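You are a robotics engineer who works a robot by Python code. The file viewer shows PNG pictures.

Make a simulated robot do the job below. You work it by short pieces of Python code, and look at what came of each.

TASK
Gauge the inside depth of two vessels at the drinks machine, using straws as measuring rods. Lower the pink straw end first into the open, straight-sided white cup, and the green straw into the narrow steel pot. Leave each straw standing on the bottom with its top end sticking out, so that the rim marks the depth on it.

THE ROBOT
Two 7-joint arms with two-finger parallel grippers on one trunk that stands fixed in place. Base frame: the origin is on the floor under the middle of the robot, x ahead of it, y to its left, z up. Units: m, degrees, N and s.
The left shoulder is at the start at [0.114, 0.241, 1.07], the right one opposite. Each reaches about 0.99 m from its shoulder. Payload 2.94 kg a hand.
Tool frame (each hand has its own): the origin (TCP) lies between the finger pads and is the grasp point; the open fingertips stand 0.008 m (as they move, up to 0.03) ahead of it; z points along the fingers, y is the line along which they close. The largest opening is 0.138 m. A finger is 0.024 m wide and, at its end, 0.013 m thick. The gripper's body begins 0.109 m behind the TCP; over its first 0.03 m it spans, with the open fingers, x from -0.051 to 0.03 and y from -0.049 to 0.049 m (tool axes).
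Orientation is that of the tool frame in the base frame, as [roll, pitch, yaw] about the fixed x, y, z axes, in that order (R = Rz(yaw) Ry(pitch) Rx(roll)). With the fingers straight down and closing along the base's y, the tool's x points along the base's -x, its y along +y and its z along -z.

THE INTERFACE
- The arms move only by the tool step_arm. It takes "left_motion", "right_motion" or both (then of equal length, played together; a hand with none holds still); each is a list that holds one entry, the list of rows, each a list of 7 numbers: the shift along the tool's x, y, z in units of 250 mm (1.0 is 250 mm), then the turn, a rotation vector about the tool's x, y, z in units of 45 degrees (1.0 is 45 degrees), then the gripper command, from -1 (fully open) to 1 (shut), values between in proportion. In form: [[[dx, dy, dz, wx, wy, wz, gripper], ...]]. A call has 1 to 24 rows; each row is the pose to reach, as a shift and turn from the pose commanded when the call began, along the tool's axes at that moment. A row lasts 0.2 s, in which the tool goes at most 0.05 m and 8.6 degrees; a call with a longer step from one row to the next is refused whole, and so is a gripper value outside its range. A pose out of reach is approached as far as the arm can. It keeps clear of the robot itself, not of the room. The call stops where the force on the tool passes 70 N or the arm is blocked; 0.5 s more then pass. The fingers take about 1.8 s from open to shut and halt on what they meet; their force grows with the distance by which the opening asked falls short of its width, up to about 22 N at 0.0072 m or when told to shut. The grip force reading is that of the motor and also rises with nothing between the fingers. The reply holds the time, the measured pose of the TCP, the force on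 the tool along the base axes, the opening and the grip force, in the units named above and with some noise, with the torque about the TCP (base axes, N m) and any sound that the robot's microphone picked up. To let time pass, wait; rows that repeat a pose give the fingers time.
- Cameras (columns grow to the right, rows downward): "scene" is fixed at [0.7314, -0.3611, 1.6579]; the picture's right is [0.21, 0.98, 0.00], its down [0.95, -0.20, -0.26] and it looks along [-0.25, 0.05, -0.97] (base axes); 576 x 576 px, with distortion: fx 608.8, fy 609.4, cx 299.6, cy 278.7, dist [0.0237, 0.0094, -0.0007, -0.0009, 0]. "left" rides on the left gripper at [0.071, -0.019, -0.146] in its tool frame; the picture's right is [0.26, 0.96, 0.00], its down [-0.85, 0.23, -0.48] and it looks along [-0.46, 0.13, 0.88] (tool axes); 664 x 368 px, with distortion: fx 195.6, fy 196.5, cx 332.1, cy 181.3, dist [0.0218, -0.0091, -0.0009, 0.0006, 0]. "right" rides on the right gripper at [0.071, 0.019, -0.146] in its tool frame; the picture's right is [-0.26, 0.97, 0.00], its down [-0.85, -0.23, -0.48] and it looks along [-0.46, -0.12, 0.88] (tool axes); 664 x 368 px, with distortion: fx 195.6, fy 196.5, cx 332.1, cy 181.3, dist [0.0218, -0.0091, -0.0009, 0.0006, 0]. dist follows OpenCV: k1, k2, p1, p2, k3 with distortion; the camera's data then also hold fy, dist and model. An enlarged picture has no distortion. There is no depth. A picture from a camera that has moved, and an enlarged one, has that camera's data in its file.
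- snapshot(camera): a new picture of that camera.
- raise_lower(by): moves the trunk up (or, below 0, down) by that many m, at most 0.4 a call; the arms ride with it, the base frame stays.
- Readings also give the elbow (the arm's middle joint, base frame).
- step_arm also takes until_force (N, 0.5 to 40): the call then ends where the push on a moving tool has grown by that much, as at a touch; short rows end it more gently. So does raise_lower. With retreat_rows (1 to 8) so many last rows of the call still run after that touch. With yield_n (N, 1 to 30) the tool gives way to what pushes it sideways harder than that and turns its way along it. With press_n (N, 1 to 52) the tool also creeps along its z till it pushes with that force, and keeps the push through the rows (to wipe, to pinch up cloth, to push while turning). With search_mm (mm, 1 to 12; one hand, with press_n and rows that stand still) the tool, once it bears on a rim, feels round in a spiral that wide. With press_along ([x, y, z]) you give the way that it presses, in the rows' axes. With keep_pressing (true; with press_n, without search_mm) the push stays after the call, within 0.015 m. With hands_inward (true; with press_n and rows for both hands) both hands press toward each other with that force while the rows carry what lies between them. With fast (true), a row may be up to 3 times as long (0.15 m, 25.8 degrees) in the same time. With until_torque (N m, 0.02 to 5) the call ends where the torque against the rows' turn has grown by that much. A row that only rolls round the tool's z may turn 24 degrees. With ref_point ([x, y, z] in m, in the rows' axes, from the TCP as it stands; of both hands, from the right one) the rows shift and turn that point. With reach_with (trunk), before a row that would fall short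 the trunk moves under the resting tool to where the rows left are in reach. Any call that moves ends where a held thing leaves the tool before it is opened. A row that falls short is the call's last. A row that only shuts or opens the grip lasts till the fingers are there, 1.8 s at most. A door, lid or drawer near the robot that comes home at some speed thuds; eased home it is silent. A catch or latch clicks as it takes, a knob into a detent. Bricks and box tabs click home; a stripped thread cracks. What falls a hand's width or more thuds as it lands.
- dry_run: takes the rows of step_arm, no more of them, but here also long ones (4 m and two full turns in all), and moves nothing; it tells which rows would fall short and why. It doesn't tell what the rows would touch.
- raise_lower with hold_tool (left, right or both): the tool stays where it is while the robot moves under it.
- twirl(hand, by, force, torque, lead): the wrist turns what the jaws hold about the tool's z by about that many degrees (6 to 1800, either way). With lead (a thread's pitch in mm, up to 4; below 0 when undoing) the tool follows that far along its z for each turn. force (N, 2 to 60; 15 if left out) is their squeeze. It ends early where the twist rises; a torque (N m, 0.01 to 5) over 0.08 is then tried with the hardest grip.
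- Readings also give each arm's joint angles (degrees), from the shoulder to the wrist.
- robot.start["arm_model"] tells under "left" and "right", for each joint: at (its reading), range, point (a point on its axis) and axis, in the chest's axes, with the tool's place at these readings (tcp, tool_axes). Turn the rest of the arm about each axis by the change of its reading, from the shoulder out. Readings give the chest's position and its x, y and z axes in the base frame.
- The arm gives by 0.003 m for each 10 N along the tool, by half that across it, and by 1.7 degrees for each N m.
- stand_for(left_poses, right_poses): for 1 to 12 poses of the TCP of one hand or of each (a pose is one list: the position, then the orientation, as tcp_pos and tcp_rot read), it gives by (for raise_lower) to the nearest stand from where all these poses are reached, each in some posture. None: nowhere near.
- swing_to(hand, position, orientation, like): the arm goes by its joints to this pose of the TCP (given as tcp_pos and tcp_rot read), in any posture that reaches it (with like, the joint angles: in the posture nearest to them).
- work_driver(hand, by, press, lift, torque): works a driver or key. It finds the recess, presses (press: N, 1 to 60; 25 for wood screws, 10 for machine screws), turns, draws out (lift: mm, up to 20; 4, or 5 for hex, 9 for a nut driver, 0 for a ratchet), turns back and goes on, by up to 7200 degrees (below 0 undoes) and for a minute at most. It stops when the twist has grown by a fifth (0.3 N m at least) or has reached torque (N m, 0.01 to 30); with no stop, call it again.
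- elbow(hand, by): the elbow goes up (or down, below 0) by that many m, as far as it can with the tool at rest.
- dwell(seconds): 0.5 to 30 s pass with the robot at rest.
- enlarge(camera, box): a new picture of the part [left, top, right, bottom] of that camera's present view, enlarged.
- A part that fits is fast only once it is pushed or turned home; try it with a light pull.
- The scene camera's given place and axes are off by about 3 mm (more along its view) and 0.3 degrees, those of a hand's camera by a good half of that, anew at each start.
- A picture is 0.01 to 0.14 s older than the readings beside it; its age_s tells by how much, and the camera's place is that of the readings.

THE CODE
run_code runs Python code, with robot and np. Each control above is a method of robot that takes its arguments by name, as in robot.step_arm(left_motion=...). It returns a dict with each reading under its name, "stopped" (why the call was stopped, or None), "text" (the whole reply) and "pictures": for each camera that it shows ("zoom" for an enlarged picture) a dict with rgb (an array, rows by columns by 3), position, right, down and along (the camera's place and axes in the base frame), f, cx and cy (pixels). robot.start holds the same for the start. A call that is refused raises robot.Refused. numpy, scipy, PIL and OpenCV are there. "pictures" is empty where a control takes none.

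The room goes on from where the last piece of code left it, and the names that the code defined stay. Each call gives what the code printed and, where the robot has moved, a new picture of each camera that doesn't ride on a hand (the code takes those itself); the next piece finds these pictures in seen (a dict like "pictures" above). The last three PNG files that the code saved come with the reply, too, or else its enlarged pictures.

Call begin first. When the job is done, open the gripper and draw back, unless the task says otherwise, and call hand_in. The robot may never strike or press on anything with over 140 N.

Request:
begin()

```text
The code runs in /workdir/runs/start0.
time: 0.0
left_tcp_pos: [0.5063, -0.0622, 0.9806]
left_tcp_rot: [179.9, 0.0, 180.0]
left_wrist_force: [0.1, 0.2, 0.2]
left_torque: [-0.03, -0.01, 0.0]
left_width: 0.138
left_grasp_force: 0.1
left_joint angles: [98.5, 27.9, -46.2, 109.5, 99.9, -115.0, 104.1]
left_elbow: [0.4881, 0.2605, 1.0873]
right_tcp_pos: [0.4043, -0.5667, 0.9885]
right_tcp_rot: [179.9, 0.0, 180.0]
right_wrist_force: [0.7, 0.5, 0.0]
right_torque: [-0.02, -0.01, 0.01]
right_width: 0.1381
right_grasp_force: 0.1
right_joint angles: [39.5, 138.8, -33.7, 116.4, 131.7, -75.4, 6.1]
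right_elbow: [0.0541, -0.5162, 1.3128]
trunk travel left (down, up): [-0.225, 0.509]
chest position: [0.0693, -0.0002, 1.0553]
chest axes: [[0.9817, 0.0001, -0.1902], [0.0, 1.0, 0.0005], [0.1902, -0.0005, 0.9817]]
at 0 s; pictures: scene
```

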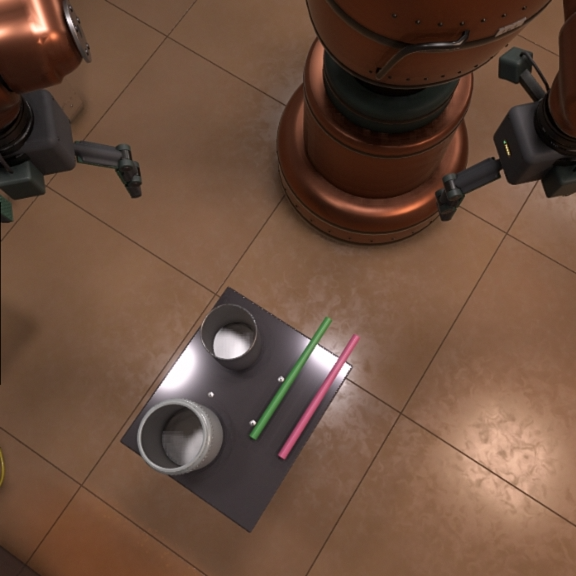

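```python
from PIL import Image
import cv2
print(robot.start.keys())
print({k:v for k,v in robot.start['pictures']['scene'].items() if k!='rgb'})
z=robot.enlarge(camera='scene',box=[100,260,390,550])
Image.fromarray(z['pictures']['zoom']['rgb']).save('z0.png')
print({k:v for k,v in z['pictures']['zoom'].items() if k!='rgb'}, z['pictures']['zoom']['rgb'].shape)
Z0=z['pictures']['zoom']
for c in ['left','right']:
    s=robot.snapshot(camera=c)
    Image.fromarray(s['pictures'][c]['rgb']).save(c+'.png')
    print({k:v for k,v in s['pictures'][c].items() if k!='rgb'})
print(robot.start['arm_model'])
```

```text
dict_keys(['stopped', 'text', 'time', 'left_tcp_pos', 'left_tcp_rot', 'left_wrist_force', 'left_torque', 'left_width', 'left_grasp_force', 'left_joint angles', 'left_elbow', 'right_tcp_pos', 'right_tcp_rot', 'right_wrist_force', 'right_torque', 'right_width', 'right_grasp_force', 'right_joint angles', 'right_elbow', 'trunk travel left (down, up)', 'chest position', 'chest axes', 'pictures', 'arm_model'])
{'position': array([ 0.7314, -0.3611,  1.6579]), 'right': array([0.2075, 0.9782, 0.    ]), 'down': array([ 0.9454, -0.2005, -0.257 ]), 'along': array([-0.2514,  0.0533, -0.9664]), 'f': 608.8, 'cx': 299.6, 'cy': 278.7, 'fy': 609.4, 'dist': array([ 0.0237,  0.0094, -0.0007, -0.0009,  0.    ]), 'model': 'radial', 'age_s': 0.046}
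{'position': array([ 0.7314, -0.3611,  1.6579]), 'right': array([0.2075, 0.9782, 0.    ]), 'down': array([ 0.9454, -0.2005, -0.257 ]), 'along': array([-0.2514,  0.0533, -0.9664]), 'f': 1212.2, 'cx': 395.9, 'cy': 37.8, 'age_s': 0.046} (576, 576, 3)
{'position': array([ 0.4357, -0.082 ,  1.1243]), 'right': array([-0.2645,  0.9644,  0.0024]), 'down': array([0.8491, 0.2316, 0.4747]), 'along': array([ 0.4573,  0.1276, -0.8801]), 'f': 195.6, 'cx': 332.1, 'cy': 181.3, 'fy': 196.5, 'dist': array([ 0.0218, -0.0091, -0.0009,  0.0006,  0.    ]), 'model': 'radial', 'age_s': 0.052}
{'position': array([ 0.3346, -0.5479,  1.1339]), 'right': array([0.261 , 0.9653, 0.0011]), 'down': array([ 0.8497, -0.2303,  0.4741]), 'along': array([ 0.458 , -0.1229, -0.8804]), 'f': 195.6, 'cx': 332.1, 'cy': 181.3, 'fy': 196.5, 'dist': array([ 0.0218, -0.0091, -0.0009,  0.0006,  0.    ]), 'model': 'radial', 'age_s': 0.024}
{'left': {'at': [98.52, 27.86, -46.18, 109.53, 99.91, -114.96, 104.15], 'range': [[-66.0, 170.0], [-23.0, 147.0], [-147.0, 147.0], [2.0, 144.0], [-164.0, 164.0], [-115.0, 115.0], [-172.0, 172.0]], 'point': [[0.0196, 0.1754, -0.0001], [0.0412, 0.242, 0.0239], [0.1503, 0.257, 0.0457], [0.4059, 0.264, 0.1113], [0.4024, 0.1614, 0.1632], [0.3949, -0.0612, 0.2627], [0.4054, -0.0612, 0.2087]], 'axis': [[0.0, -0.9555, -0.2951], [-0.1485, -0.2918, 0.9449], [-0.9718, -0.1338, -0.1941], [0.2339, -0.4452, -0.8643], [0.2973, 0.8792, -0.3724], [-0.9521, 0.2439, -0.1843], [-0.19, 0.0001, 0.9818]], 'slides': [False, False, False, False, False, False, False], 'tcp': [0.4437, -0.0612, 0.0104], 'tool_axes': [[-0.9818, -0.0006, -0.19], [-0.0005, 1.0, -0.0002], [0.19, -0.0001, -0.9818]]}, 'right': {'at': [39.54, 138.79, -33.71, 116.41, 131.74, -75.38, 6.12], 'range': [[-66.0, 170.0], [-23.0, 147.0], [-147.0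, 147.0], [2.0, 144.0], [-164.0, 164.0], [-115.0, 115.0], [-172.0, 172.0]], 'point': [[0.0195, -0.1744, 0.0001], [0.0334, -0.2469, 0.0049], [-0.0041, -0.3248, 0.0766], [-0.0617, -0.514, 0.2515], [0.0518, -0.5254, 0.2659], [0.292, -0.5662, 0.252], [0.3024, -0.5663, 0.198]], 'axis': [[-0.0002, -0.9552, 0.296], [-0.7709, -0.1884, -0.6085], [-0.334, -0.6939, 0.6379], [-0.0234, 0.6827, 0.7303], [0.9925, 0.1035, -0.065], [0.1051, -0.9942, 0.0212], [0.1901, -0.0008, -0.9818]], 'slides': [False, False, False, False, False, False, False], 'tcp': [0.3408, -0.5664, -0.0003], 'tool_axes': [[-0.9818, -0.0005, -0.1901], [-0.0003, 1.0, -0.0009], [0.1901, -0.0008, -0.9818]]}}
at 0 s; pictures: z0.png, left.png, right.png
```

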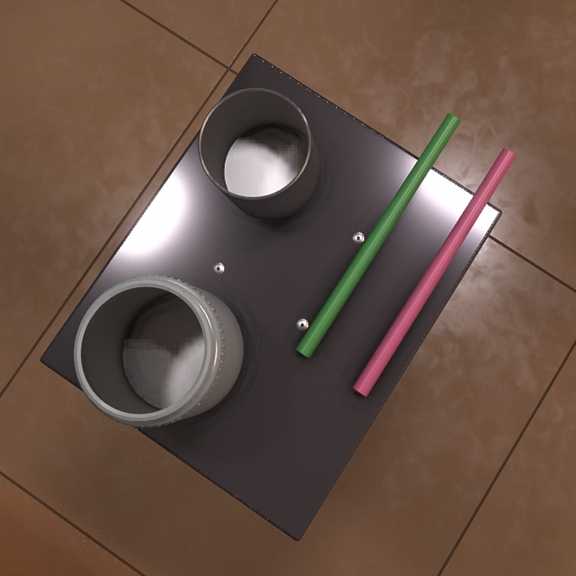

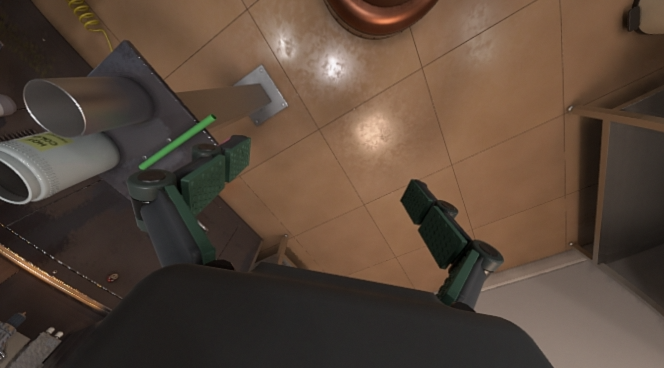

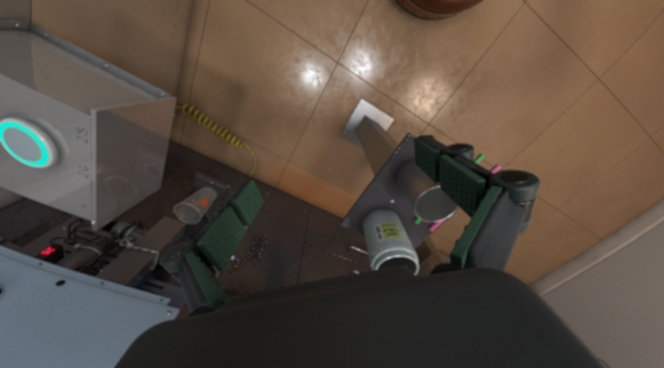

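```python
from scipy.spatial.transform import Rotation as Rot
np.set_printoptions(precision=4,suppress=True)
def ray(cam,u,v):
    x=(u-cam['cx'])/cam['f']; y=(v-cam['cy'])/cam.get('fy',cam['f'])
    if 'dist' in cam:
        K=np.array([[cam['f'],0,cam['cx']],[0,cam['fy'],cam['cy']],[0,0,1]])
        p=cv2.undistortPoints(np.array([[[u,v]]],float),K,np.array(cam['dist']))[0,0]; x,y=p
    d=x*np.array(cam['right'])+y*np.array(cam['down'])+np.array(cam['along'])
    return np.array(cam['position']),d/np.linalg.norm(d)
def atz(cam,u,v,z):
    o,d=ray(cam,u,v); return o+d*(z-o[2])/d[2]
def tri(obs):
    A=np.zeros((3,3));b=np.zeros(3);rs=[]
    for cam,u,v in obs:
        o,d=ray(cam,u,v);M=np.eye(3)-np.outer(d,d);A+=M;b+=M@o;rs.append((o,M))
    p=np.linalg.solve(A,b)
    return p,[round(float(np.linalg.norm(M@(p-o))),4) for o,M in rs]
def proj(cam,P):
    P=np.atleast_2d(P)-np.array(cam['position'])
    x=P@cam['right'];y=P@cam['down'];z=P@cam['along'];x=x/z;y=y/z
    if 'dist' in cam:
        k1,k2,p1,p2,k3=cam['dist'];r=x*x+y*y;s=1+k1*r+k2*r*r+k3*r**3
        x,y=x*s+2*p1*x*y+p2*(r+2*x*x),y*s+p1*(r+2*y*y)+2*p2*x*y
    return np.stack([cam['f']*x+cam['cx'],cam.get('fy',cam['f'])*y+cam['cy']],-1)
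def zoom(c,box,name):
    p=robot.enlarge(camera=c,box=box)['pictures']['zoom']
    Image.fromarray(p['rgb']).save(name+'.png'); return p
def snap(c,name=None,scale=1):
    p=robot.snapshot(camera=c)['pictures'][c]
    im=Image.fromarray(p['rgb'])
    if scale!=1: im=im.resize((im.width*scale,im.height*scale),Image.LANCZOS)
    im.save((name or c)+'.png'); return p
ZL0=zoom('left',[0,20,280,240],'zl0')
ZR0=zoom('right',[320,100,560,300],'zr0')
ZR1=zoom('right',[0,0,360,368],'zr1')
print(ZL0['rgb'].shape,ZR0['rgb'].shape)
```

```text
(370, 664, 3) (370, 664, 3)
at 0 s; pictures: zl0.png, zr0.png, zr1.png
```

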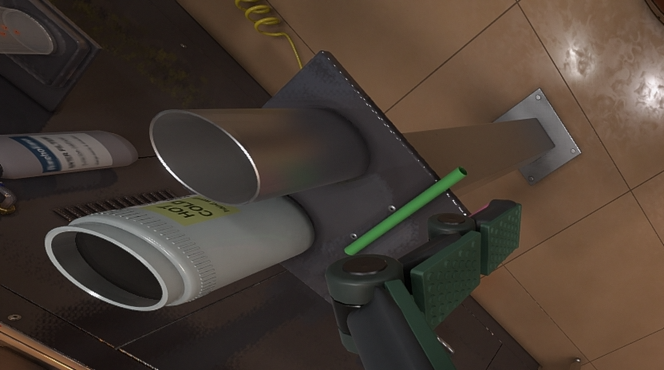

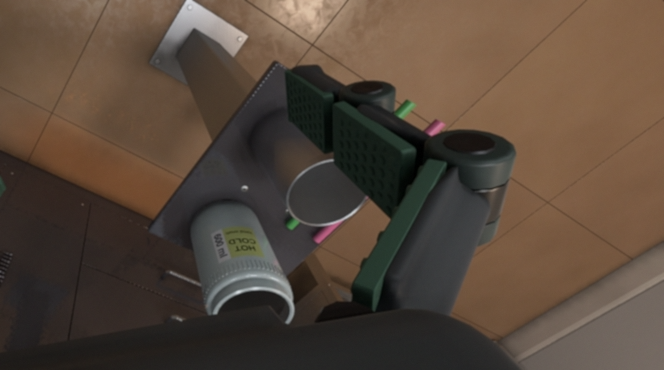

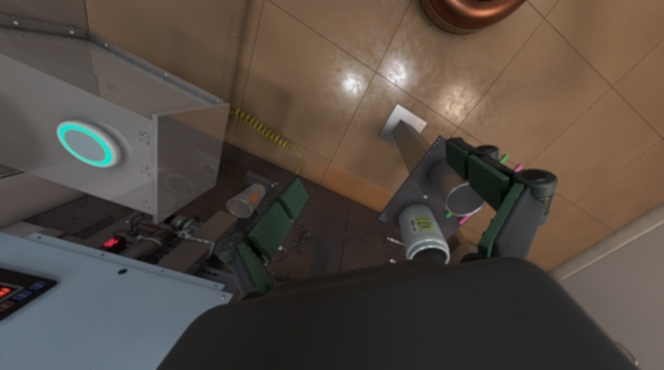

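```python
print('green near',tri([(Z0,453,116),(ZL0,463,171),(ZR0,410,104)]))
print('green far',tri([(Z0,304,353),(ZL0,349,251),(ZR0,290,226)]))
print('pink near',tri([(Z0,509,152),(ZR0,440,124)]))
print('pink far',tri([(Z0,360,392),(ZR0,318,240)]))
print('corner A',tri([(Z0,254,54),(ZL0,324,51),(ZR0,277,62)]))
print('corner B',tri([(Z0,41,360),(ZR0,150,230)]))
print('screw',tri([(Z0,219,268),(ZR0,245,188)]))
print('screw2',tri([(Z0,358,237),(ZL0,392,209)]))
print('screw3',tri([(Z0,302,324),(ZL0,354,236)]))
print('pot rim',tri([(Z0,256,144),(ZL0,204,157),(ZR0,328,192)]))
print('cup rim',tri([(Z0,142,353),(ZL0,106,267),(ZR0,251,311)]))
```

```text
green near (array([ 0.5633, -0.2795,  0.7385]), [0.0011, 0.0015, 0.0017])
green far (array([ 0.7113, -0.4255,  0.739 ]), [0.0013, 0.0013, 0.0011])
pink near (array([ 0.5992, -0.2449,  0.7414]), [0.0001, 0.0001])
pink far (array([ 0.7472, -0.3897,  0.7401]), [0.0017, 0.0017])
corner A (array([ 0.4792, -0.421 ,  0.7285]), [0.0013, 0.0007, 0.001])
corner B (array([ 0.6766, -0.6162,  0.7291]), [0.0019, 0.0019])
screw (array([ 0.6378, -0.4764,  0.7315]), [0.0011, 0.0011])
screw2 (array([ 0.6374, -0.3703,  0.7306]), [0.0004, 0.0004])
screw3 (array([ 0.6914, -0.4242,  0.7292]), [0.0, 0.0])
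pot rim (array([ 0.5719, -0.4239,  0.8515]), [0.0025, 0.0025, 0.0012])
cup rim (array([ 0.691 , -0.5157,  0.873 ]), [0.0031, 0.0033, 0.0021])
at 0 s; pictures: none, as the robot has not moved
```

```python
ZR2=zoom('right',[150,165,260,245],'zr2')
Z1=zoom('scene',[128,385,232,489],'z1')
Z2=zoom('scene',[185,290,281,386],'z2')
```

```text
at 0 s; pictures: zr2.png, z1.png, z2.png
```

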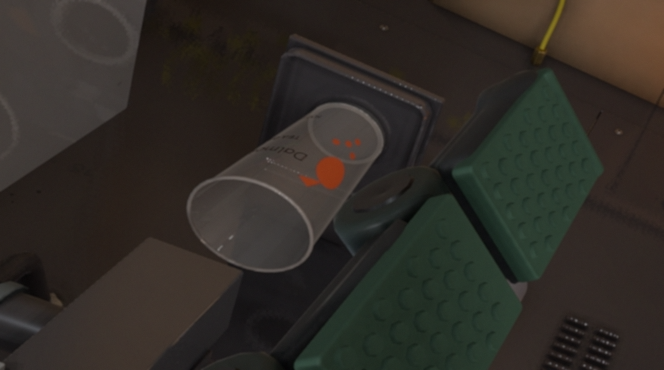

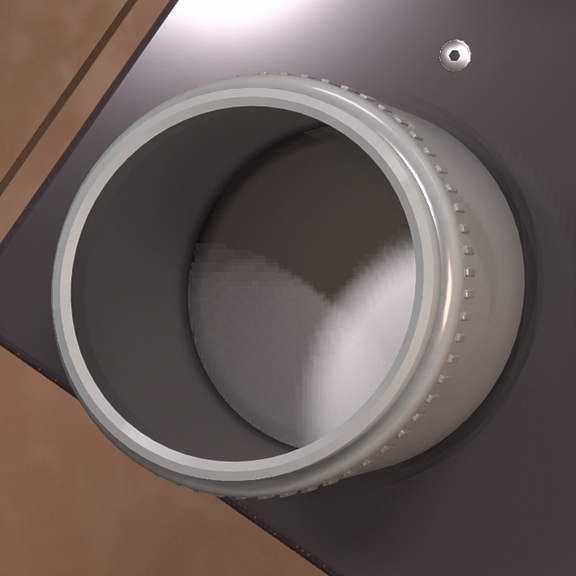

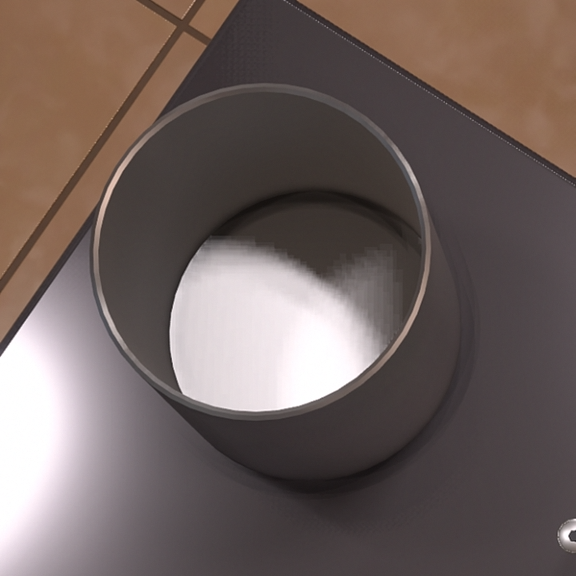

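```python
from scipy.optimize import least_squares
def fitcirc(obs,p0,fixz=None):
    def f(p):
        z=p[2] if fixz is None else fixz
        return [np.linalg.norm(atz(c,u,v,z)[:2]-p[:2])-p[3] for c,u,v in obs]+[0 if fixz is None else p[2]-fixz]
    r=least_squares(f,p0); return r.x,np.abs(r.fun).max()
cupo=[(Z1,*p) for p in [(252,88),(59,290),(236,481),(433,280),(110,152),(380,143),(372,425),(108,422)]]
print('cup',fitcirc(cupo+[(ZL0,*p) for p in [(45,240),(70,226),(167,297),(140,310),(85,291),(128,245)]]+[(ZR0,*p) for p in [(250,287),(293,308),(214,309)]],[.69,-.516,.873,.045]))
print('cup inner',fitcirc([(Z1,*p) for p in [(252,106),(71,290),(236,461),(414,280)]],[.69,-.516,.873,.045],0.873))
print('cup floor',[fitcirc([(Z1,*p) for p in [(188,290),(215,200),(310,130),(205,372),(290,443)]],[.69,-.516,.873,.045],z) for z in (0.73,0.74,0.75)])
poto=[(Z2,*p) for p in [(266,84),(90,255),(250,419),(432,245),(135,142),(385,135),(380,372),(137,370)]]
print('pot',fitcirc(poto+[(ZL0,*p) for p in [(149,130),(170,109),(260,185),(235,205),(180,183),(225,129)]]+[(ZR0,*p) for p in [(286,202),(320,226),(325,161)]],[.57,-.42,.85,.04]))
print('pot floor',[fitcirc([(Z2,*p) for p in [(169,325),(205,240),(315,192),(415,237),(183,394)]],[.57,-.42,.873,.045],z) for z in (0.73,0.74,0.75)])
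ZS=zoom('scene',[230,305,390,465],'zs')

AM=robot.start['arm_model']
def fk(hand,q,st):
    m=AM[hand];R=np.eye(3);t=np.zeros(3);pts=[]
    for i in range(7):
        a=np.array(m['axis'][i]);a=a/np.linalg.norm(a);p=np.array(m['point'][i])
        pts.append(R@p+t)
        Ri=Rot.from_rotvec(a*np.radians(q[i]-m['at'][i])).as_matrix()
        t=R@(p-Ri@p)+t;R=R@Ri
    C=np.array(st['chest axes']).T;c=np.array(st['chest position'])
    return C@(R@np.array(m['tcp'])+t)+c, C@R@np.array(m['tool_axes']).T,[C@p+c for p in pts]
print(fk('right',AM['right']['at'],robot.start))
```

```text
cup (array([ 0.6918, -0.514 ,  0.8752,  0.0425]), np.float64(0.002958274886093626))
cup inner (array([ 0.6921, -0.5153,  0.873 ,  0.0386]), np.float64(6.942258994763889e-05))
cup floor [(array([ 0.6917, -0.5169,  0.73  ,  0.0421]), np.float64(0.00027809707031431485)), (array([ 0.6921, -0.5152,  0.74  ,  0.0416]), np.float64(0.00027510005167363794)), (array([ 0.6925, -0.5135,  0.75  ,  0.0412]), np.float64(0.0002721030674556549))]
pot (array([ 0.5734, -0.4245,  0.8515,  0.0379]), np.float64(0.001757690333355176))
pot floor [(array([ 0.5726, -0.4262,  0.73  ,  0.0357]), np.float64(0.0001007581779093672)), (array([ 0.5743, -0.4255,  0.74  ,  0.0353]), np.float64(9.966955455714688e-05)), (array([ 0.576 , -0.4248,  0.75  ,  0.0349]), np.float64(9.858562445146796e-05))]
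(array([ 0.4038, -0.5666,  0.9899]), array([[-1.    , -0.0005, -0.0001],
       [-0.0005,  1.    , -0.0003],
       [ 0.0001, -0.0003, -1.    ]]), [array([ 0.0885, -0.1746,  1.0516]), array([ 0.103 , -0.2471,  1.0536]), array([ 0.0798, -0.325 ,  1.1311]), array([ 0.0566, -0.5143,  1.3137]), array([ 0.1707, -0.5257,  1.3062]), array([ 0.4039, -0.5665,  1.2469]), array([ 0.4038, -0.5666,  1.1919])])
at 0 s; pictures: zs.png
```

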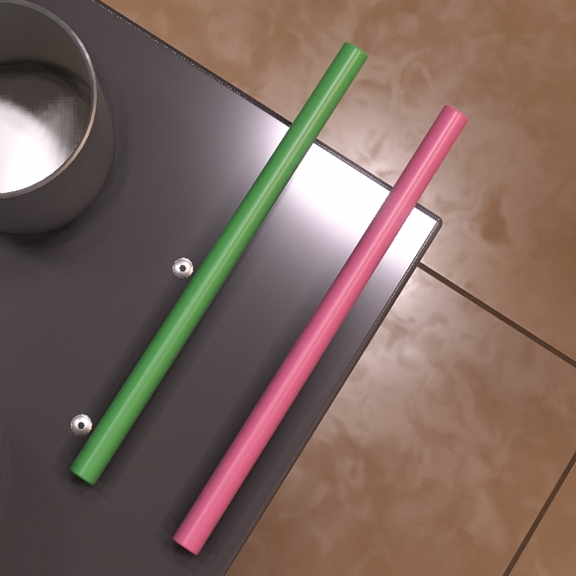

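```python
zc=0.7365
Pn=atz(ZS,455.5,111,zc);Pf=atz(ZS,186,548,zc);Gn=atz(ZS,355.5,47.5,zc);Gf=atz(ZS,83,479,zc)
for a,b in((Pn,Pf),(Gn,Gf)):print(a,b,np.linalg.norm(a-b),np.degrees(np.arctan2(*(b-a)[1::-1])))
print('edge',atz(ZS,403,199,.73),atz(ZS,302,133,.73),'dia',np.linalg.norm(atz(ZS,444,105,zc)-atz(ZS,468,119,zc)))
CUP=np.array([0.692,-0.5152,0.874]);POT=np.array([0.573,-0.4255,0.851])
Zu=np.array([0,0,1.])
def mkR(x,z):
    z=z/np.linalg.norm(z);x=x-z*(x@z);x=x/np.linalg.norm(x);return np.stack([x,np.cross(z,x),z],1)
def eul(R):return Rot.from_matrix(R).as_euler('xyz',degrees=True)
def ik(hand,p,R,q0,st):
    lo,hi=np.array(AM[hand]['range']).T
    def f(q):
        pp,RR,_=fk(hand,q,st)
        return np.r_[(pp-p)*100,Rot.from_matrix(RR@R.T).as_rotvec()*30,(q-q0)*0.0005,0.03*((q-(lo+hi)/2)/((hi-lo)/2))**4]
    r=least_squares(f,np.clip(q0,lo+1,hi-1),bounds=(lo,hi));return r.x,np.linalg.norm(r.fun[:6])
d=(Pf-Pn)/np.linalg.norm(Pf-Pn)
st=robot.start
for a in (30,45,60,75):
  for sgn in (1,-1):
    ar=np.radians(a);z=d*np.sin(ar)-Zu*np.cos(ar);x=sgn*(-d*np.cos(ar)-Zu*np.sin(ar));R=mkR(x,z)
    q,e=ik('right',Pn+d*0.025,R,np.array(AM['right']['at']),st)
    print('pick',a,sgn,q.round(),round(e,2),fk('right',q,st)[2][3])
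    Rv=Rot.from_rotvec(np.cross(d,-Zu)*np.pi/2).as_matrix()@R
    for yaw in (0,-90,90,180):
        R2=Rot.from_euler('z',yaw,degrees=True).as_matrix()@Rv
        q2,e2=ik('right',CUP*[1,1,0]+Zu*1.09,R2,q,st);q3,e3=ik('right',CUP*[1,1,0]+Zu*0.92,R2,q2,st)
        print('    ',yaw,R2[:,2].round(2),q2.round(),round(e2,2),q3.round(),round(e3,2))
```

```text
[ 0.5978 -0.2438  0.7365] [ 0.7485 -0.3914  0.7365] 0.21090985707415105 -44.38237703618737
[ 0.5622 -0.2793  0.7365] [ 0.7134 -0.4269  0.7365] 0.21130749227099388 -44.31059548267827
edge [ 0.6288 -0.2734  0.73  ] [ 0.5925 -0.3092  0.73  ] dia 0.011696199396645315
pick 30 1 [-66. 147.  57. 126.  59. -63. 135.] 4.89 [ 0.343  -0.4767  1.1839]
     0 [-0.62  0.61 -0.5 ] [ -58.  147.   61.   39.  164. -115.   54.] 18.65 [ -66.  147.   56.   44.  164. -112.   44.] 16.76
     -90 [ 0.61  0.62 -0.5 ] [-55. 119.  73.  68. 158. -62. 121.] 0.0 [-66. 119.  65.  80. 164. -45. 109.] 3.11
     90 [-0.61 -0.62 -0.5 ] [ -52.  147.   62.   78.   90. -115.  -34.] 15.21 [ -66.  147.   68.   83.   91. -113.  -22.] 14.18
     180 [ 0.62 -0.61 -0.5 ] [  4. 147. -20. 111. 164.  14. 172.] 19.71 [-23. 146.  -8. 117. 164.  38. 172.] 17.75
pick 30 -1 [ 78.  63. -83. 127.  51. -94. -51.] 0.0 [ 0.3894 -0.4953  1.0294]
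     0 [-0.62  0.61 -0.5 ] [ 123.   70. -123.   44.  164. -115. -128.] 16.57 [ 105.   62. -120.   34.  162. -115. -140.] 12.66
     -90 [ 0.61  0.62 -0.5 ] [ 78. 102. -52.  79. 147. -63. -51.] 0.0 [ 52.  99. -45.  82. 155. -50. -68.] 0.0
     90 [-0.61 -0.62 -0.5 ] [ 133.   59. -129.   90.  108. -115. -172.] 19.28 [ 112.   58. -116.   85.  100. -115. -172.] 14.65
     180 [ 0.62 -0.61 -0.5 ] [ 72.  87. -45. 119.  41. -98.  86.] 0.0 [ 57.  85. -54. 121.  25. -89. 101.] 0.0
pick 45 1 [-66. 147.  52. 131.  43. -71. 144.] 7.69 [ 0.3424 -0.4783  1.182 ]
     0 [-0.51  0.49 -0.71] [ -58.  147.   69.   39.  148. -115.   51.] 14.28 [ -66.  147.   61.   45.  152. -105.   43.] 12.49
     -90 [ 0.49  0.51 -0.71] [-54. 125.  76.  65. 143. -72. 132.] 0.0 [-61. 125.  59.  73. 157. -53. 116.] 0.0
     90 [-0.49 -0.51 -0.71] [ -55.  147.   71.   72.   95. -115.  -32.] 11.47 [ -66.  147.   71.   78.   96. -106.  -23.] 10.35
     180 [ 0.51 -0.49 -0.71] [  1. 147. -15.  96. 164. -16. 172.] 20.62 [-17. 146. -10. 109. 164.  11. 172.] 18.83
pick 45 -1 [-66. 147.  52. 131.  43. -71. -36.] 7.7 [ 0.3424 -0.4783  1.182 ]
     0 [-0.51  0.49 -0.71] [ -58.  147.   69.   39.  148. -115. -129.] 14.28 [ -66.  147.   61.   45.  152. -105. -137.] 12.5
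     -90 [ 0.49  0.51 -0.71] [-54. 125.  76.  65. 142. -72. -48.] 0.0 [-61. 125.  60.  73. 157. -53. -64.] 0.0
     90 [-0.49 -0.51 -0.71] [ -53.  147.   71.   88.  102. -115. -172.] 19.69 [ -66.  147.   72.   91.   96. -107. -172.] 16.22
     180 [ 0.51 -0.49 -0.71] [-43. 129.  64. 103.  73. -80.  87.] 0.0 [-49. 132.  46. 111.  59. -63. 108.] 0.0
pick 60 1 [  36.   30.  -50.  114.  -23. -115.   90.] 0.0 [ 0.2836 -0.3913  0.7574]
     0 [-0.36  0.35 -0.87] [ 127.   58. -136.   29.  155. -115.   36.] 6.65 [ 102.   56.  -96.   22.  128. -115.   36.] 2.73
     -90 [ 0.35  0.36 -0.87] [  73.   70.   -3.   73.   85. -115.  152.] 0.0 [ 47.  73.  -4.  86.  91. -94. 150.] 0.0
     90 [-0.35 -0.36 -0.87] [ 123.   44. -134.   25.  121. -115.  -55.] 0.01 [ 117.   55. -125.   56.  115.  -99.  -34.] 0.0
     180 [ 0.36 -0.35 -0.87] [  84.   80.  -40.   97.   69. -109. -108.] 0.0 [ 68.  85. -49. 108.  65. -90. -96.] 0.0
pick 60 -1 [-66. 147.  47. 134.  31. -80. -31.] 11.19 [ 0.3416 -0.4801  1.1801]
     0 [-0.36  0.35 -0.87] [ -61.  147.   84.   40.  129. -115. -130.] 9.9 [ -66.  147.   66.   48.  140.  -99. -136.] 8.1
     -90 [ 0.35  0.36 -0.87] [-55. 133.  80.  58. 130. -84. -42.] 0.0 [-58. 130.  60.  73. 140. -60. -49.] 0.0
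     90 [-0.35 -0.36 -0.87] [-60. 147.  84.  43. -95. 115. -56.] 8.79 [-66. 147.  68.  51. -80.  98. -47.] 7.37
     180 [ 0.36 -0.35 -0.87] [ -21.  147.   20.   67.  -57.   67. -134.] 0.0 [ -39.  141.   31.   78.  -73.   54. -118.] 0.0
pick 75 1 [  39.   34.  -62.  108.  -34. -115.   98.] 0.0 [ 0.2931 -0.4044  0.7703]
     0 [-0.18  0.18 -0.97] [ 123.   56. -119.   23.  135. -115.   36.] 1.69 [ 112.   65. -111.   46.  131.  -97.   43.] 0.0
     -90 [ 0.18  0.18 -0.97] [  90.   74.  -33.   66.   90. -115.  151.] 0.0 [ 70.  82. -40.  82.  98. -92. 153.] 0.0
     90 [-0.18 -0.18 -0.97] [ 121.   62.  -97.   47.  103. -115.  -40.] 0.0 [ 110.   69. -102.   68.  106.  -97.  -28.] 0.0
     180 [ 0.18 -0.18 -0.97] [  92.   76.  -44.   80.   80. -115. -114.] 0.0 [  77.   82.  -53.   94.   82.  -93. -106.] 0.0
pick 75 -1 [-66. 147.  42. 136.  20. -87. -28.] 15.08 [ 0.3406 -0.4821  1.1782]
     0 [-0.18  0.18 -0.97] [ -65.  147.   99.   44.  110. -114. -128.] 5.75 [ -66.  147.   69.   52.  130.  -92. -133.] 3.71
     -90 [ 0.18  0.18 -0.97] [-57. 143.  84.  48. 120. -97. -41.] 0.0 [-60. 137.  64.  68. 129. -71. -41.] 0.0
     90 [-0.18 -0.18 -0.97] [-62. 147.  90.  36. -89. 112. -57.] 5.63 [-66. 147.  64.  46. -67.  92. -51.] 3.63
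     180 [ 0.18 -0.18 -0.97] [ -40.  147.   40.   45.  -53.   86. -145.] 0.0 [ -50.  142.   41.   62.  -57.   67. -136.] 0.0
at 0 s; pictures: none, as the robot has not moved
```

```python
from scipy.spatial.transform import Slerp
def pickR(d,a,sgn):
    ar=np.radians(a);return mkR(sgn*(-d*np.cos(ar)-Zu*np.sin(ar)),d*np.sin(ar)-Zu*np.cos(ar))
def placeR(hdeg,a,sgn):
    h=np.array([np.cos(np.radians(hdeg)),np.sin(np.radians(hdeg)),0]);ar=np.radians(a)
    return mkR(sgn*(h*np.sin(ar)+Zu*np.cos(ar)),h*np.cos(ar)-Zu*np.sin(ar))
for a in (35,45):
  for sgn,q0 in ((-1,[78,63,-83,127,51,-94,-51]),(1,[78,63,-83,127,51,-94,129])):
    R=pickR(d,a,sgn)
    q,e=ik('right',Pn+d*0.025,R,np.array(q0,float),st);print('pick',a,sgn,q.round(),round(e,2),fk('right',q,st)[2][3])
    q1,e=ik('right',Pn+d*0.025+Zu*0.2,R,q,st);print('  lift',q1.round(),round(e,2))
    for h in (-44,-20,0,20,45):
        R2=placeR(h,a,sgn)
        qq=q1
        sl=Slerp([0,1],Rot.from_matrix([R,R2]));es=[]
        for t in np.linspace(0,1,8):
            qq,e=ik('right',(Pn+d*0.025+Zu*0.2)*(1-t)+t*(CUP*[1,1,0]+Zu*1.09),sl(t).as_matrix(),qq,st);es.append(e)
        q3,e3=ik('right',CUP*[1,1,0]+Zu*0.92,R2,qq,st)
        print('    h',h,round(np.degrees(Rot.from_matrix(R2@R.T).magnitude())),qq.round(),round(max(es),2),q3.round(),round(e3,2))
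R=pickR(d,40,-1)
print(robot.stand_for(right_poses=[list(Pn+d*0.025)+list(eul(R)),list(CUP*[1,1,0]+Zu*1.09)+list(eul(placeR(0,40,-1)))])['text'])
```

```text
pick 35 -1 [ 82.  62. -91. 128.  47. -95. -46.] 0.0 [ 0.4007 -0.484   1.0446]
  lift [108.  71. -87. 132.  74. -99. -53.] 0.0
    h -44 180 [106.  94. -84. 118.  53. -88.  92.] 0.0 [ 89.  92. -91. 122.  36. -80. 109.] 0.0
    h -20 163 [102. 106. -81. 121.  58. -62.  71.] 0.0 [ 82. 103. -89. 124.  29. -50.  94.] 0.0
    h 0 149 [103. 112. -83. 117.  77. -44.  41.] 0.0 [ 83. 109. -93. 119.  34. -23.  76.] 0.0
    h 20 136 [105. 111. -82. 105. 113. -42.  -4.] 0.0 [ 90. 109. -92. 111. 106. -17.  -4.] 0.0
    h 45 120 [ 99. 102. -74.  79. 143. -65. -48.] 0.0 [ 77. 101. -72.  84. 154. -49. -65.] 0.0
pick 35 1 [ 81.  62. -89. 127.  46. -96. 133.] 0.0 [ 0.3986 -0.4857  1.0368]
  lift [ 107.   71.  -85.  132.   74. -100.  127.] 0.0
    h -44 180 [ 85.   1.  45.  99. -53. -93. 171.] 3.64 [ 74. -14.  57. 106. -51. -73. 170.] 0.0
    h -20 163 [  77.   14.   39.  107.  -20. -112.  161.] 2.24 [ 67.  -3.  53. 114. -22. -93. 150.] 0.0
    h 0 149 [ 162.  101. -147.   92.  123.  -39.  172.] 9.38 [ 138.  102. -147.  103.  121.  -10.  172.] 8.18
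    h 20 136 [ 25. 115.  -6. 101. 122. -39. 172.] 0.0 [ 143.  108. -147.  109.  108.  -16.  172.] 0.13
    h 45 120 [100. 102. -75.  79. 144. -64. 132.] 0.0 [ 78. 101. -74.  84. 154. -49. 114.] 0.0
pick 45 -1 [  84.   58.  -98.  128.   38. -101.  -39.] 0.0 [ 0.4163 -0.4632  1.0374]
  lift [ 112.   68.  -95.  136.   66. -102.  -46.] 0.0
    h -44 180 [117.  93. -92. 112.  67. -87.  87.] 0.0 [ 99.  92. -97. 118.  51. -75. 103.] 0.0
    h -20 163 [111. 102. -85. 114.  73. -70.  61.] 0.0 [ 92. 102. -93. 121.  50. -53.  80.] 0.0
    h 0 149 [110. 107. -84. 110.  88. -58.  33.] 0.0 [ 92. 107. -93. 117.  65. -35.  50.] 0.0
    h 20 136 [110. 106. -83.  99. 111. -57.  -2.] 0.0 [ 95. 107. -92. 108. 105. -32.  -1.] 0.0
    h 45 120 [106.  98. -78.  77. 134. -72. -41.] 0.0 [ 88.  99. -81.  86. 140. -53. -53.] 0.0
pick 45 1 [  81.   58.  -95.  128.   37. -103.  139.] 0.0 [ 0.4124 -0.4667  1.0247]
  lift [ 109.   68.  -92.  136.   65. -104.  134.] 0.0
    h -44 180 [ 99.  -0.  61.  90. -66. -91. 166.] 6.22 [ 90. -12.  74.  99. -61. -74. 163.] 0.0
    h -20 163 [  86.   14.   44.   97.  -31. -115.  155.] 5.79 [ 77.  -2.  60. 105. -34. -98. 145.] 0.0
    h 0 149 [  64.   37.   28.  101.   26. -115.  172.] 4.55 [  54.   20.   38.  109.   13. -114.  161.] 0.0
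    h 20 136 [ 167.  101. -147.   96.  119.  -51.  172.] 0.44 [ 145.  103. -147.  105.  113.  -27.  172.] 0.38
    h 45 120 [108.  99. -80.  77. 134. -72. 139.] 0.0 [ 90.  99. -83.  86. 140. -53. 127.] 0.0
by: 0.1
at 0 s; pictures: scene
```

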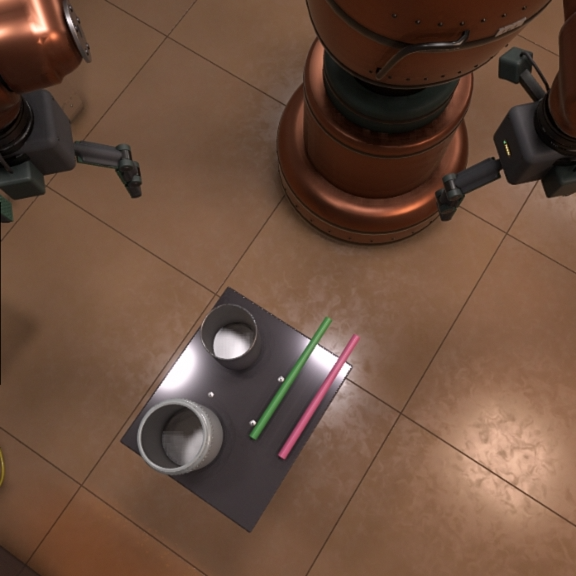

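```python
S=dict(robot.start)
GR={'left':-1.0,'right':-1.0}
def upd(r):
    global S
    S.update({k:v for k,v in r.items() if k not in('pictures',)});return r
def pose(h):
    return np.array(S[h+'_tcp_pos']),Rot.from_euler('xyz',S[h+'_tcp_rot'],degrees=True).as_matrix()
def show(h):
    print(h,'t',S['time'],'p',S[h+'_tcp_pos'],'r',S[h+'_tcp_rot'],'F',S[h+'_wrist_force'],'w',S[h+'_width'],'gf',S[h+'_grasp_force'],'q',S[h+'_joint angles'],'el',S[h+'_elbow'],'stop',S['stopped'])
def mkrows(h,p,R,g,step=0.03,astep=6,n=None,hold=0):
    p0,R0=pose(h)
    if p is None:p=p0
    if R is None:R=R0
    dp=R0.T@(np.array(p)-p0);w=Rot.from_matrix(R0.T@R).as_rotvec(degrees=True)
    if n is None:n=int(max(1,np.ceil(np.linalg.norm(dp)/step),np.ceil(np.linalg.norm(w)/astep)))
    rows=[[*map(float,dp*t/0.25),*map(float,w*t/45),float(g)] for t in np.arange(1,n+1)/n]
    return rows+[rows[-1]]*hold
def move(h,p=None,R=None,g=None,step=0.03,astep=6,hold=0,**kw):
    if g is not None:GR[h]=g
    while True:
        rows=mkrows(h,p,R,GR[h],step,astep,hold=hold)
        r=upd(robot.step_arm(**{h+'_motion':[rows[:24]]},**kw))
        if len(rows)<=24 or r['stopped']:break
    show(h);return r
def dry(h,p,R):
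    rows=mkrows(h,p,R,GR[h]);
    if len(rows)>24: rows=mkrows(h,p,R,GR[h],n=24)
    print(robot.dry_run(**{h+'_motion':[rows]})['text'])
RL=mkR(np.array([-1,0,0.]),np.array([-0.15,-0.7,-0.7]))
pL=np.array([0.62,0.13,1.0])
dry('left',pL,RL)
```

```text
every row is in reach
at 0 s; pictures: scene
```

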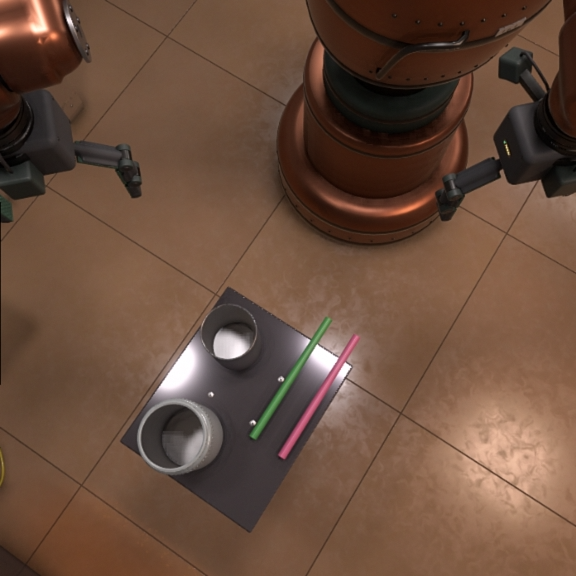

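```python
move('left',pL,RL)
L1=snap('left','l1',2)
```

```text
left t 2.2 p [0.618, 0.1307, 0.9983] r [-134.6, -5.8, 173.9] F [-0.4, 0.2, -0.7] w 0.138 gf 0.1 q [72.3, 59.6, -25.5, 99.4, 120.3, -90.6, 56.7] el [0.3884, 0.4949, 1.0236] stop None
at 2 s; pictures: scene, l1.png
```

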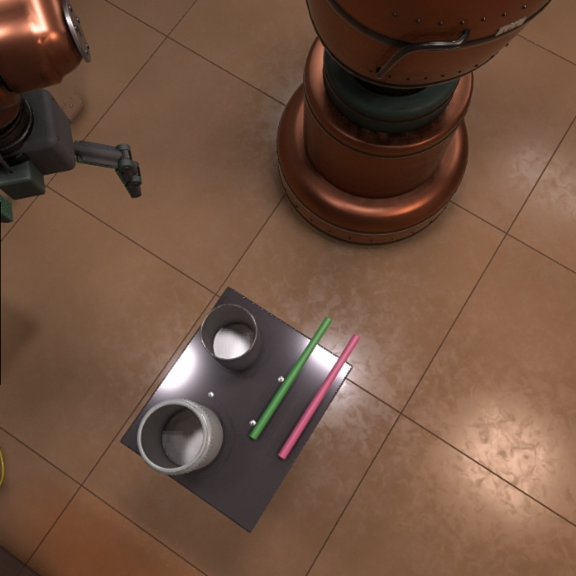

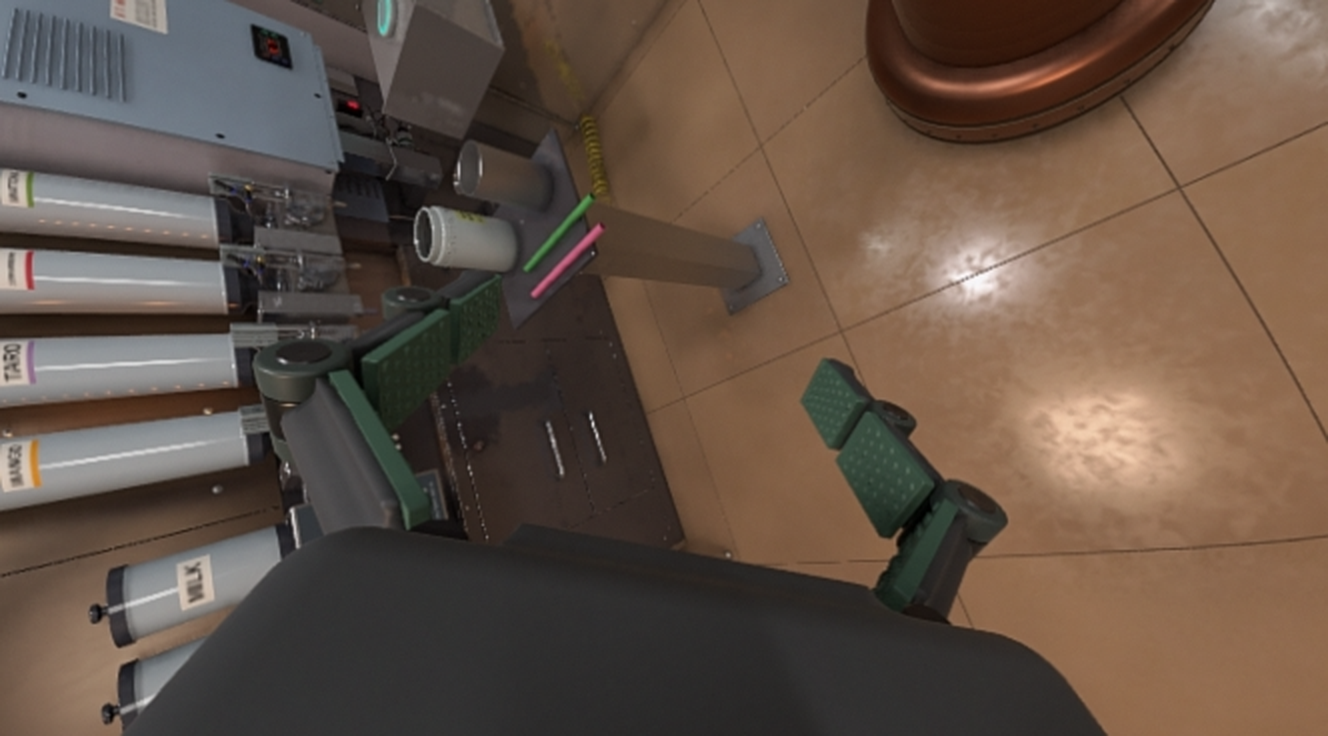

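```python
print('ring',tri([(ZR1,87,144),(L1,192.5,7)]))
print('red',tri([(ZR1,111,243),(L1,175,52.5)]))
print('box corner',tri([(ZR1,157,241),(L1,191.5,57)]))
ZL1=zoom('left',[195,60,325,170],'zl1')
print(proj(ZL1,[Pn,Pf,Gn,Gf,CUP,POT]))
Rp=pickR(d,45,-1)
pre=Pn+d*0.022-Rp[:,2]*0.12+Zu*0.1
print(pre,eul(Rp))
dry('right',pre,Rp)
```

```text
ring (array([ 0.2915, -1.1433,  0.7743]), [0.0024, 0.0024])
red (array([ 0.5066, -1.2648,  0.8177]), [0.0018, 0.0018])
box corner (array([ 0.5216, -1.1586,  0.7906]), [0.0227, 0.0227])
[[471.6085 176.0756]
 [355.3882 293.8149]
 [454.6101 125.5007]
 [342.9399 251.7395]
 [170.8655 192.6538]
 [245.5133  80.2812]]
[ 0.5529 -0.1999  0.9214] [180.     -45.     -44.3824]
every row is in reach
at 2 s; pictures: scene, zl1.png
```

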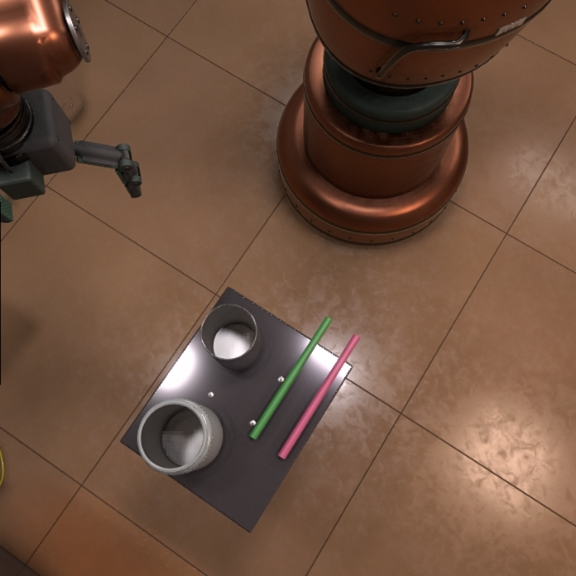

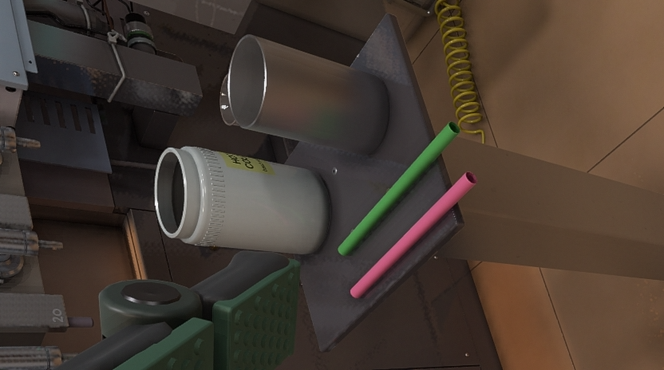

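```python
print(tri([(ZS,455.5,111),(ZL1,470,177)]),tri([(ZS,186,548),(ZL1,354,293)]),tri([(ZS,355.5,47.5),(ZL1,454,128)]),tri([(ZS,83,479),(ZL1,343,251)]))
def gw(w):return 1-2*w/0.138
move('right',pre+Zu*0.06,Rp,g=gw(0.04))
R1=snap('right','r1',2)
L2=snap('left','l2',2)
```

```text
(array([ 0.5985, -0.244 ,  0.7381]), [0.0004, 0.0004]) (array([ 0.7482, -0.3914,  0.7382]), [0.0003, 0.0003]) (array([ 0.5634, -0.2793,  0.737 ]), [0.001, 0.001]) (array([ 0.7131, -0.427 ,  0.7365]), [0.0004, 0.0004])
right t 9.6 p [0.5518, -0.2014, 0.9813] r [179.8, -45.2, -44.5] F [-0.3, 0.3, 0.7] w 0.0402 gf 0.0 q [131.3, 61.0, -100.6, 141.6, 84.1, -100.7, -33.9] el [0.3777, -0.409, 1.2803] stop None
at 10 s; pictures: scene, r1.png, l2.png
```

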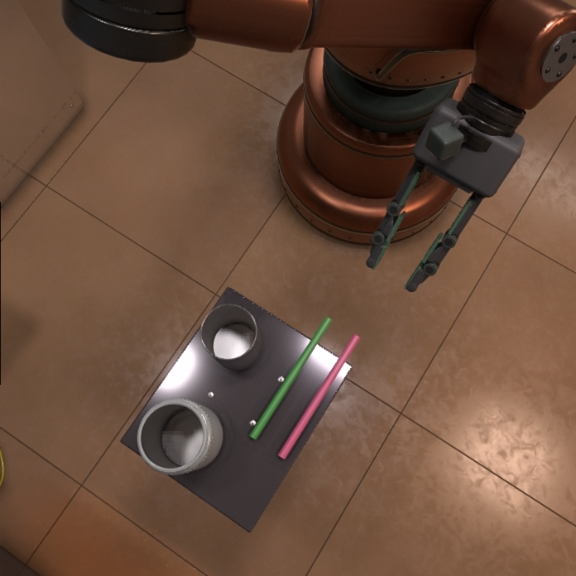

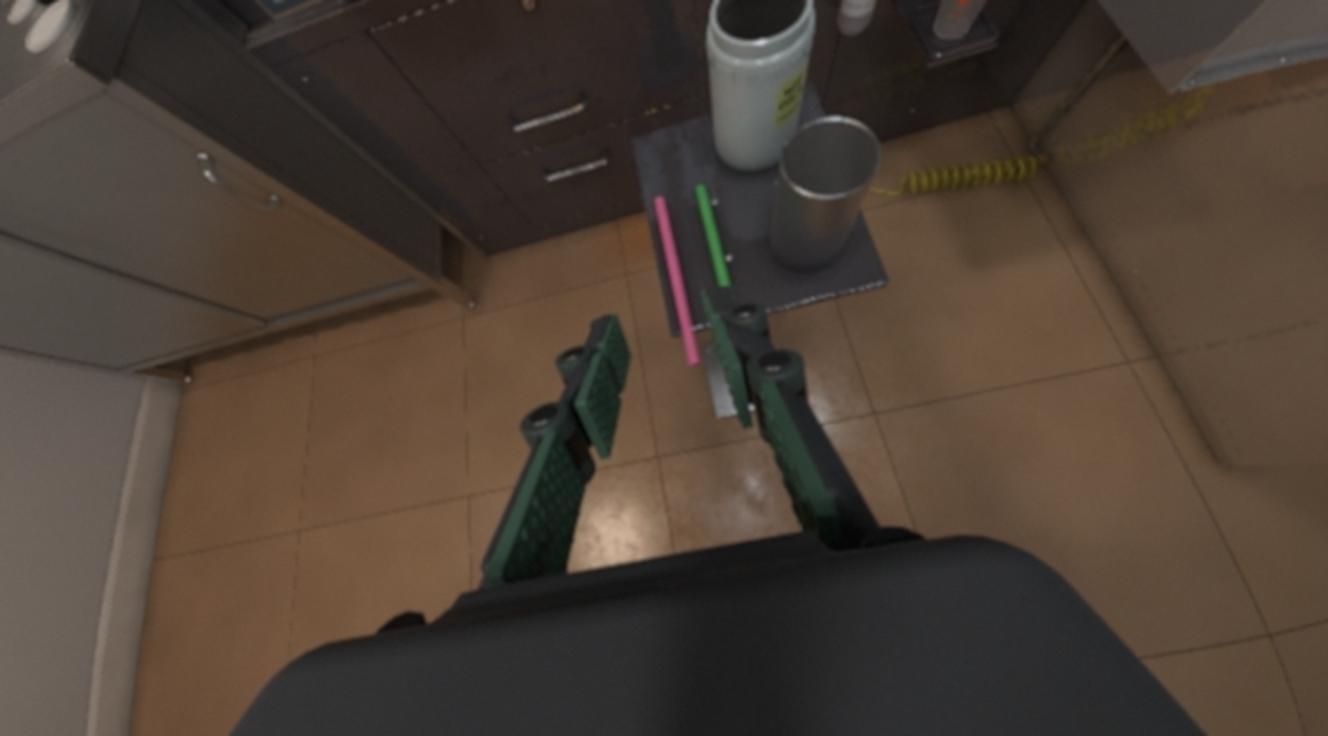

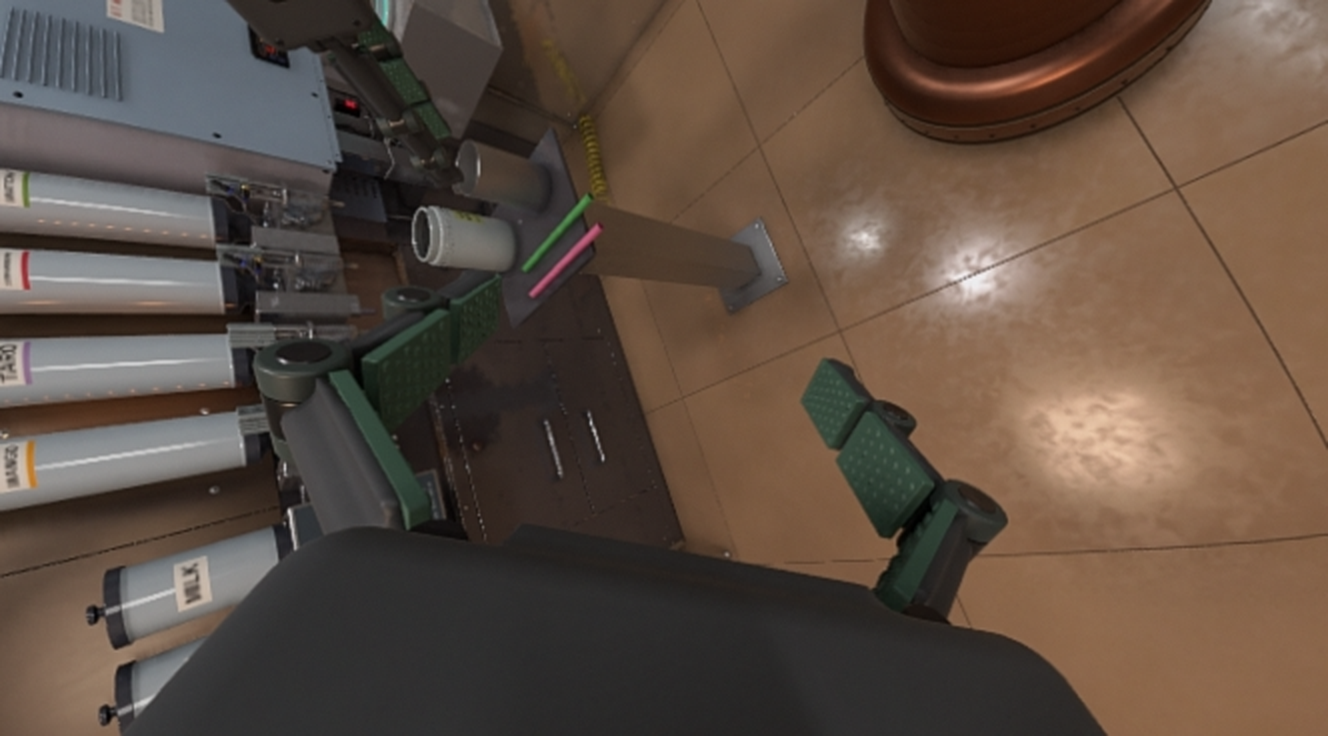

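```python
SC=seen['scene']
print('panel corner',tri([(SC,84,103),(R1,614,232)]))
ZR3=zoom('right',[250,110,430,250],'zr3')
ZS3=zoom('scene',[345,180,465,300],'zs3')
p0,R0=pose('right')
pts=[p0+R0@np.array(v) for v in [(0,0,0),(0.012,0.02,0),(0.012,-0.02,0),(0.012,0.02,0.02),(0.012,-0.02,0.02)]]
print(proj(ZR3,pts),proj(ZS3,pts))
Rw=zoom('right',[440,0,664,300],'zr4')
```

```text
panel corner (array([-0.3523, -0.7873,  0.0287]), [0.002, 0.002])
[[319.4497 176.6521]
 [374.4285 126.0825]
 [246.1172 158.2197]
 [368.0812 103.4343]
 [252.7016 133.0295]] [[273.5251 357.8291]
 [189.3427 332.6216]
 [334.3286 419.4853]
 [151.6441 397.0635]
 [294.1689 483.1258]]
at 10 s; pictures: zr3.png, zs3.png, zr4.png
```

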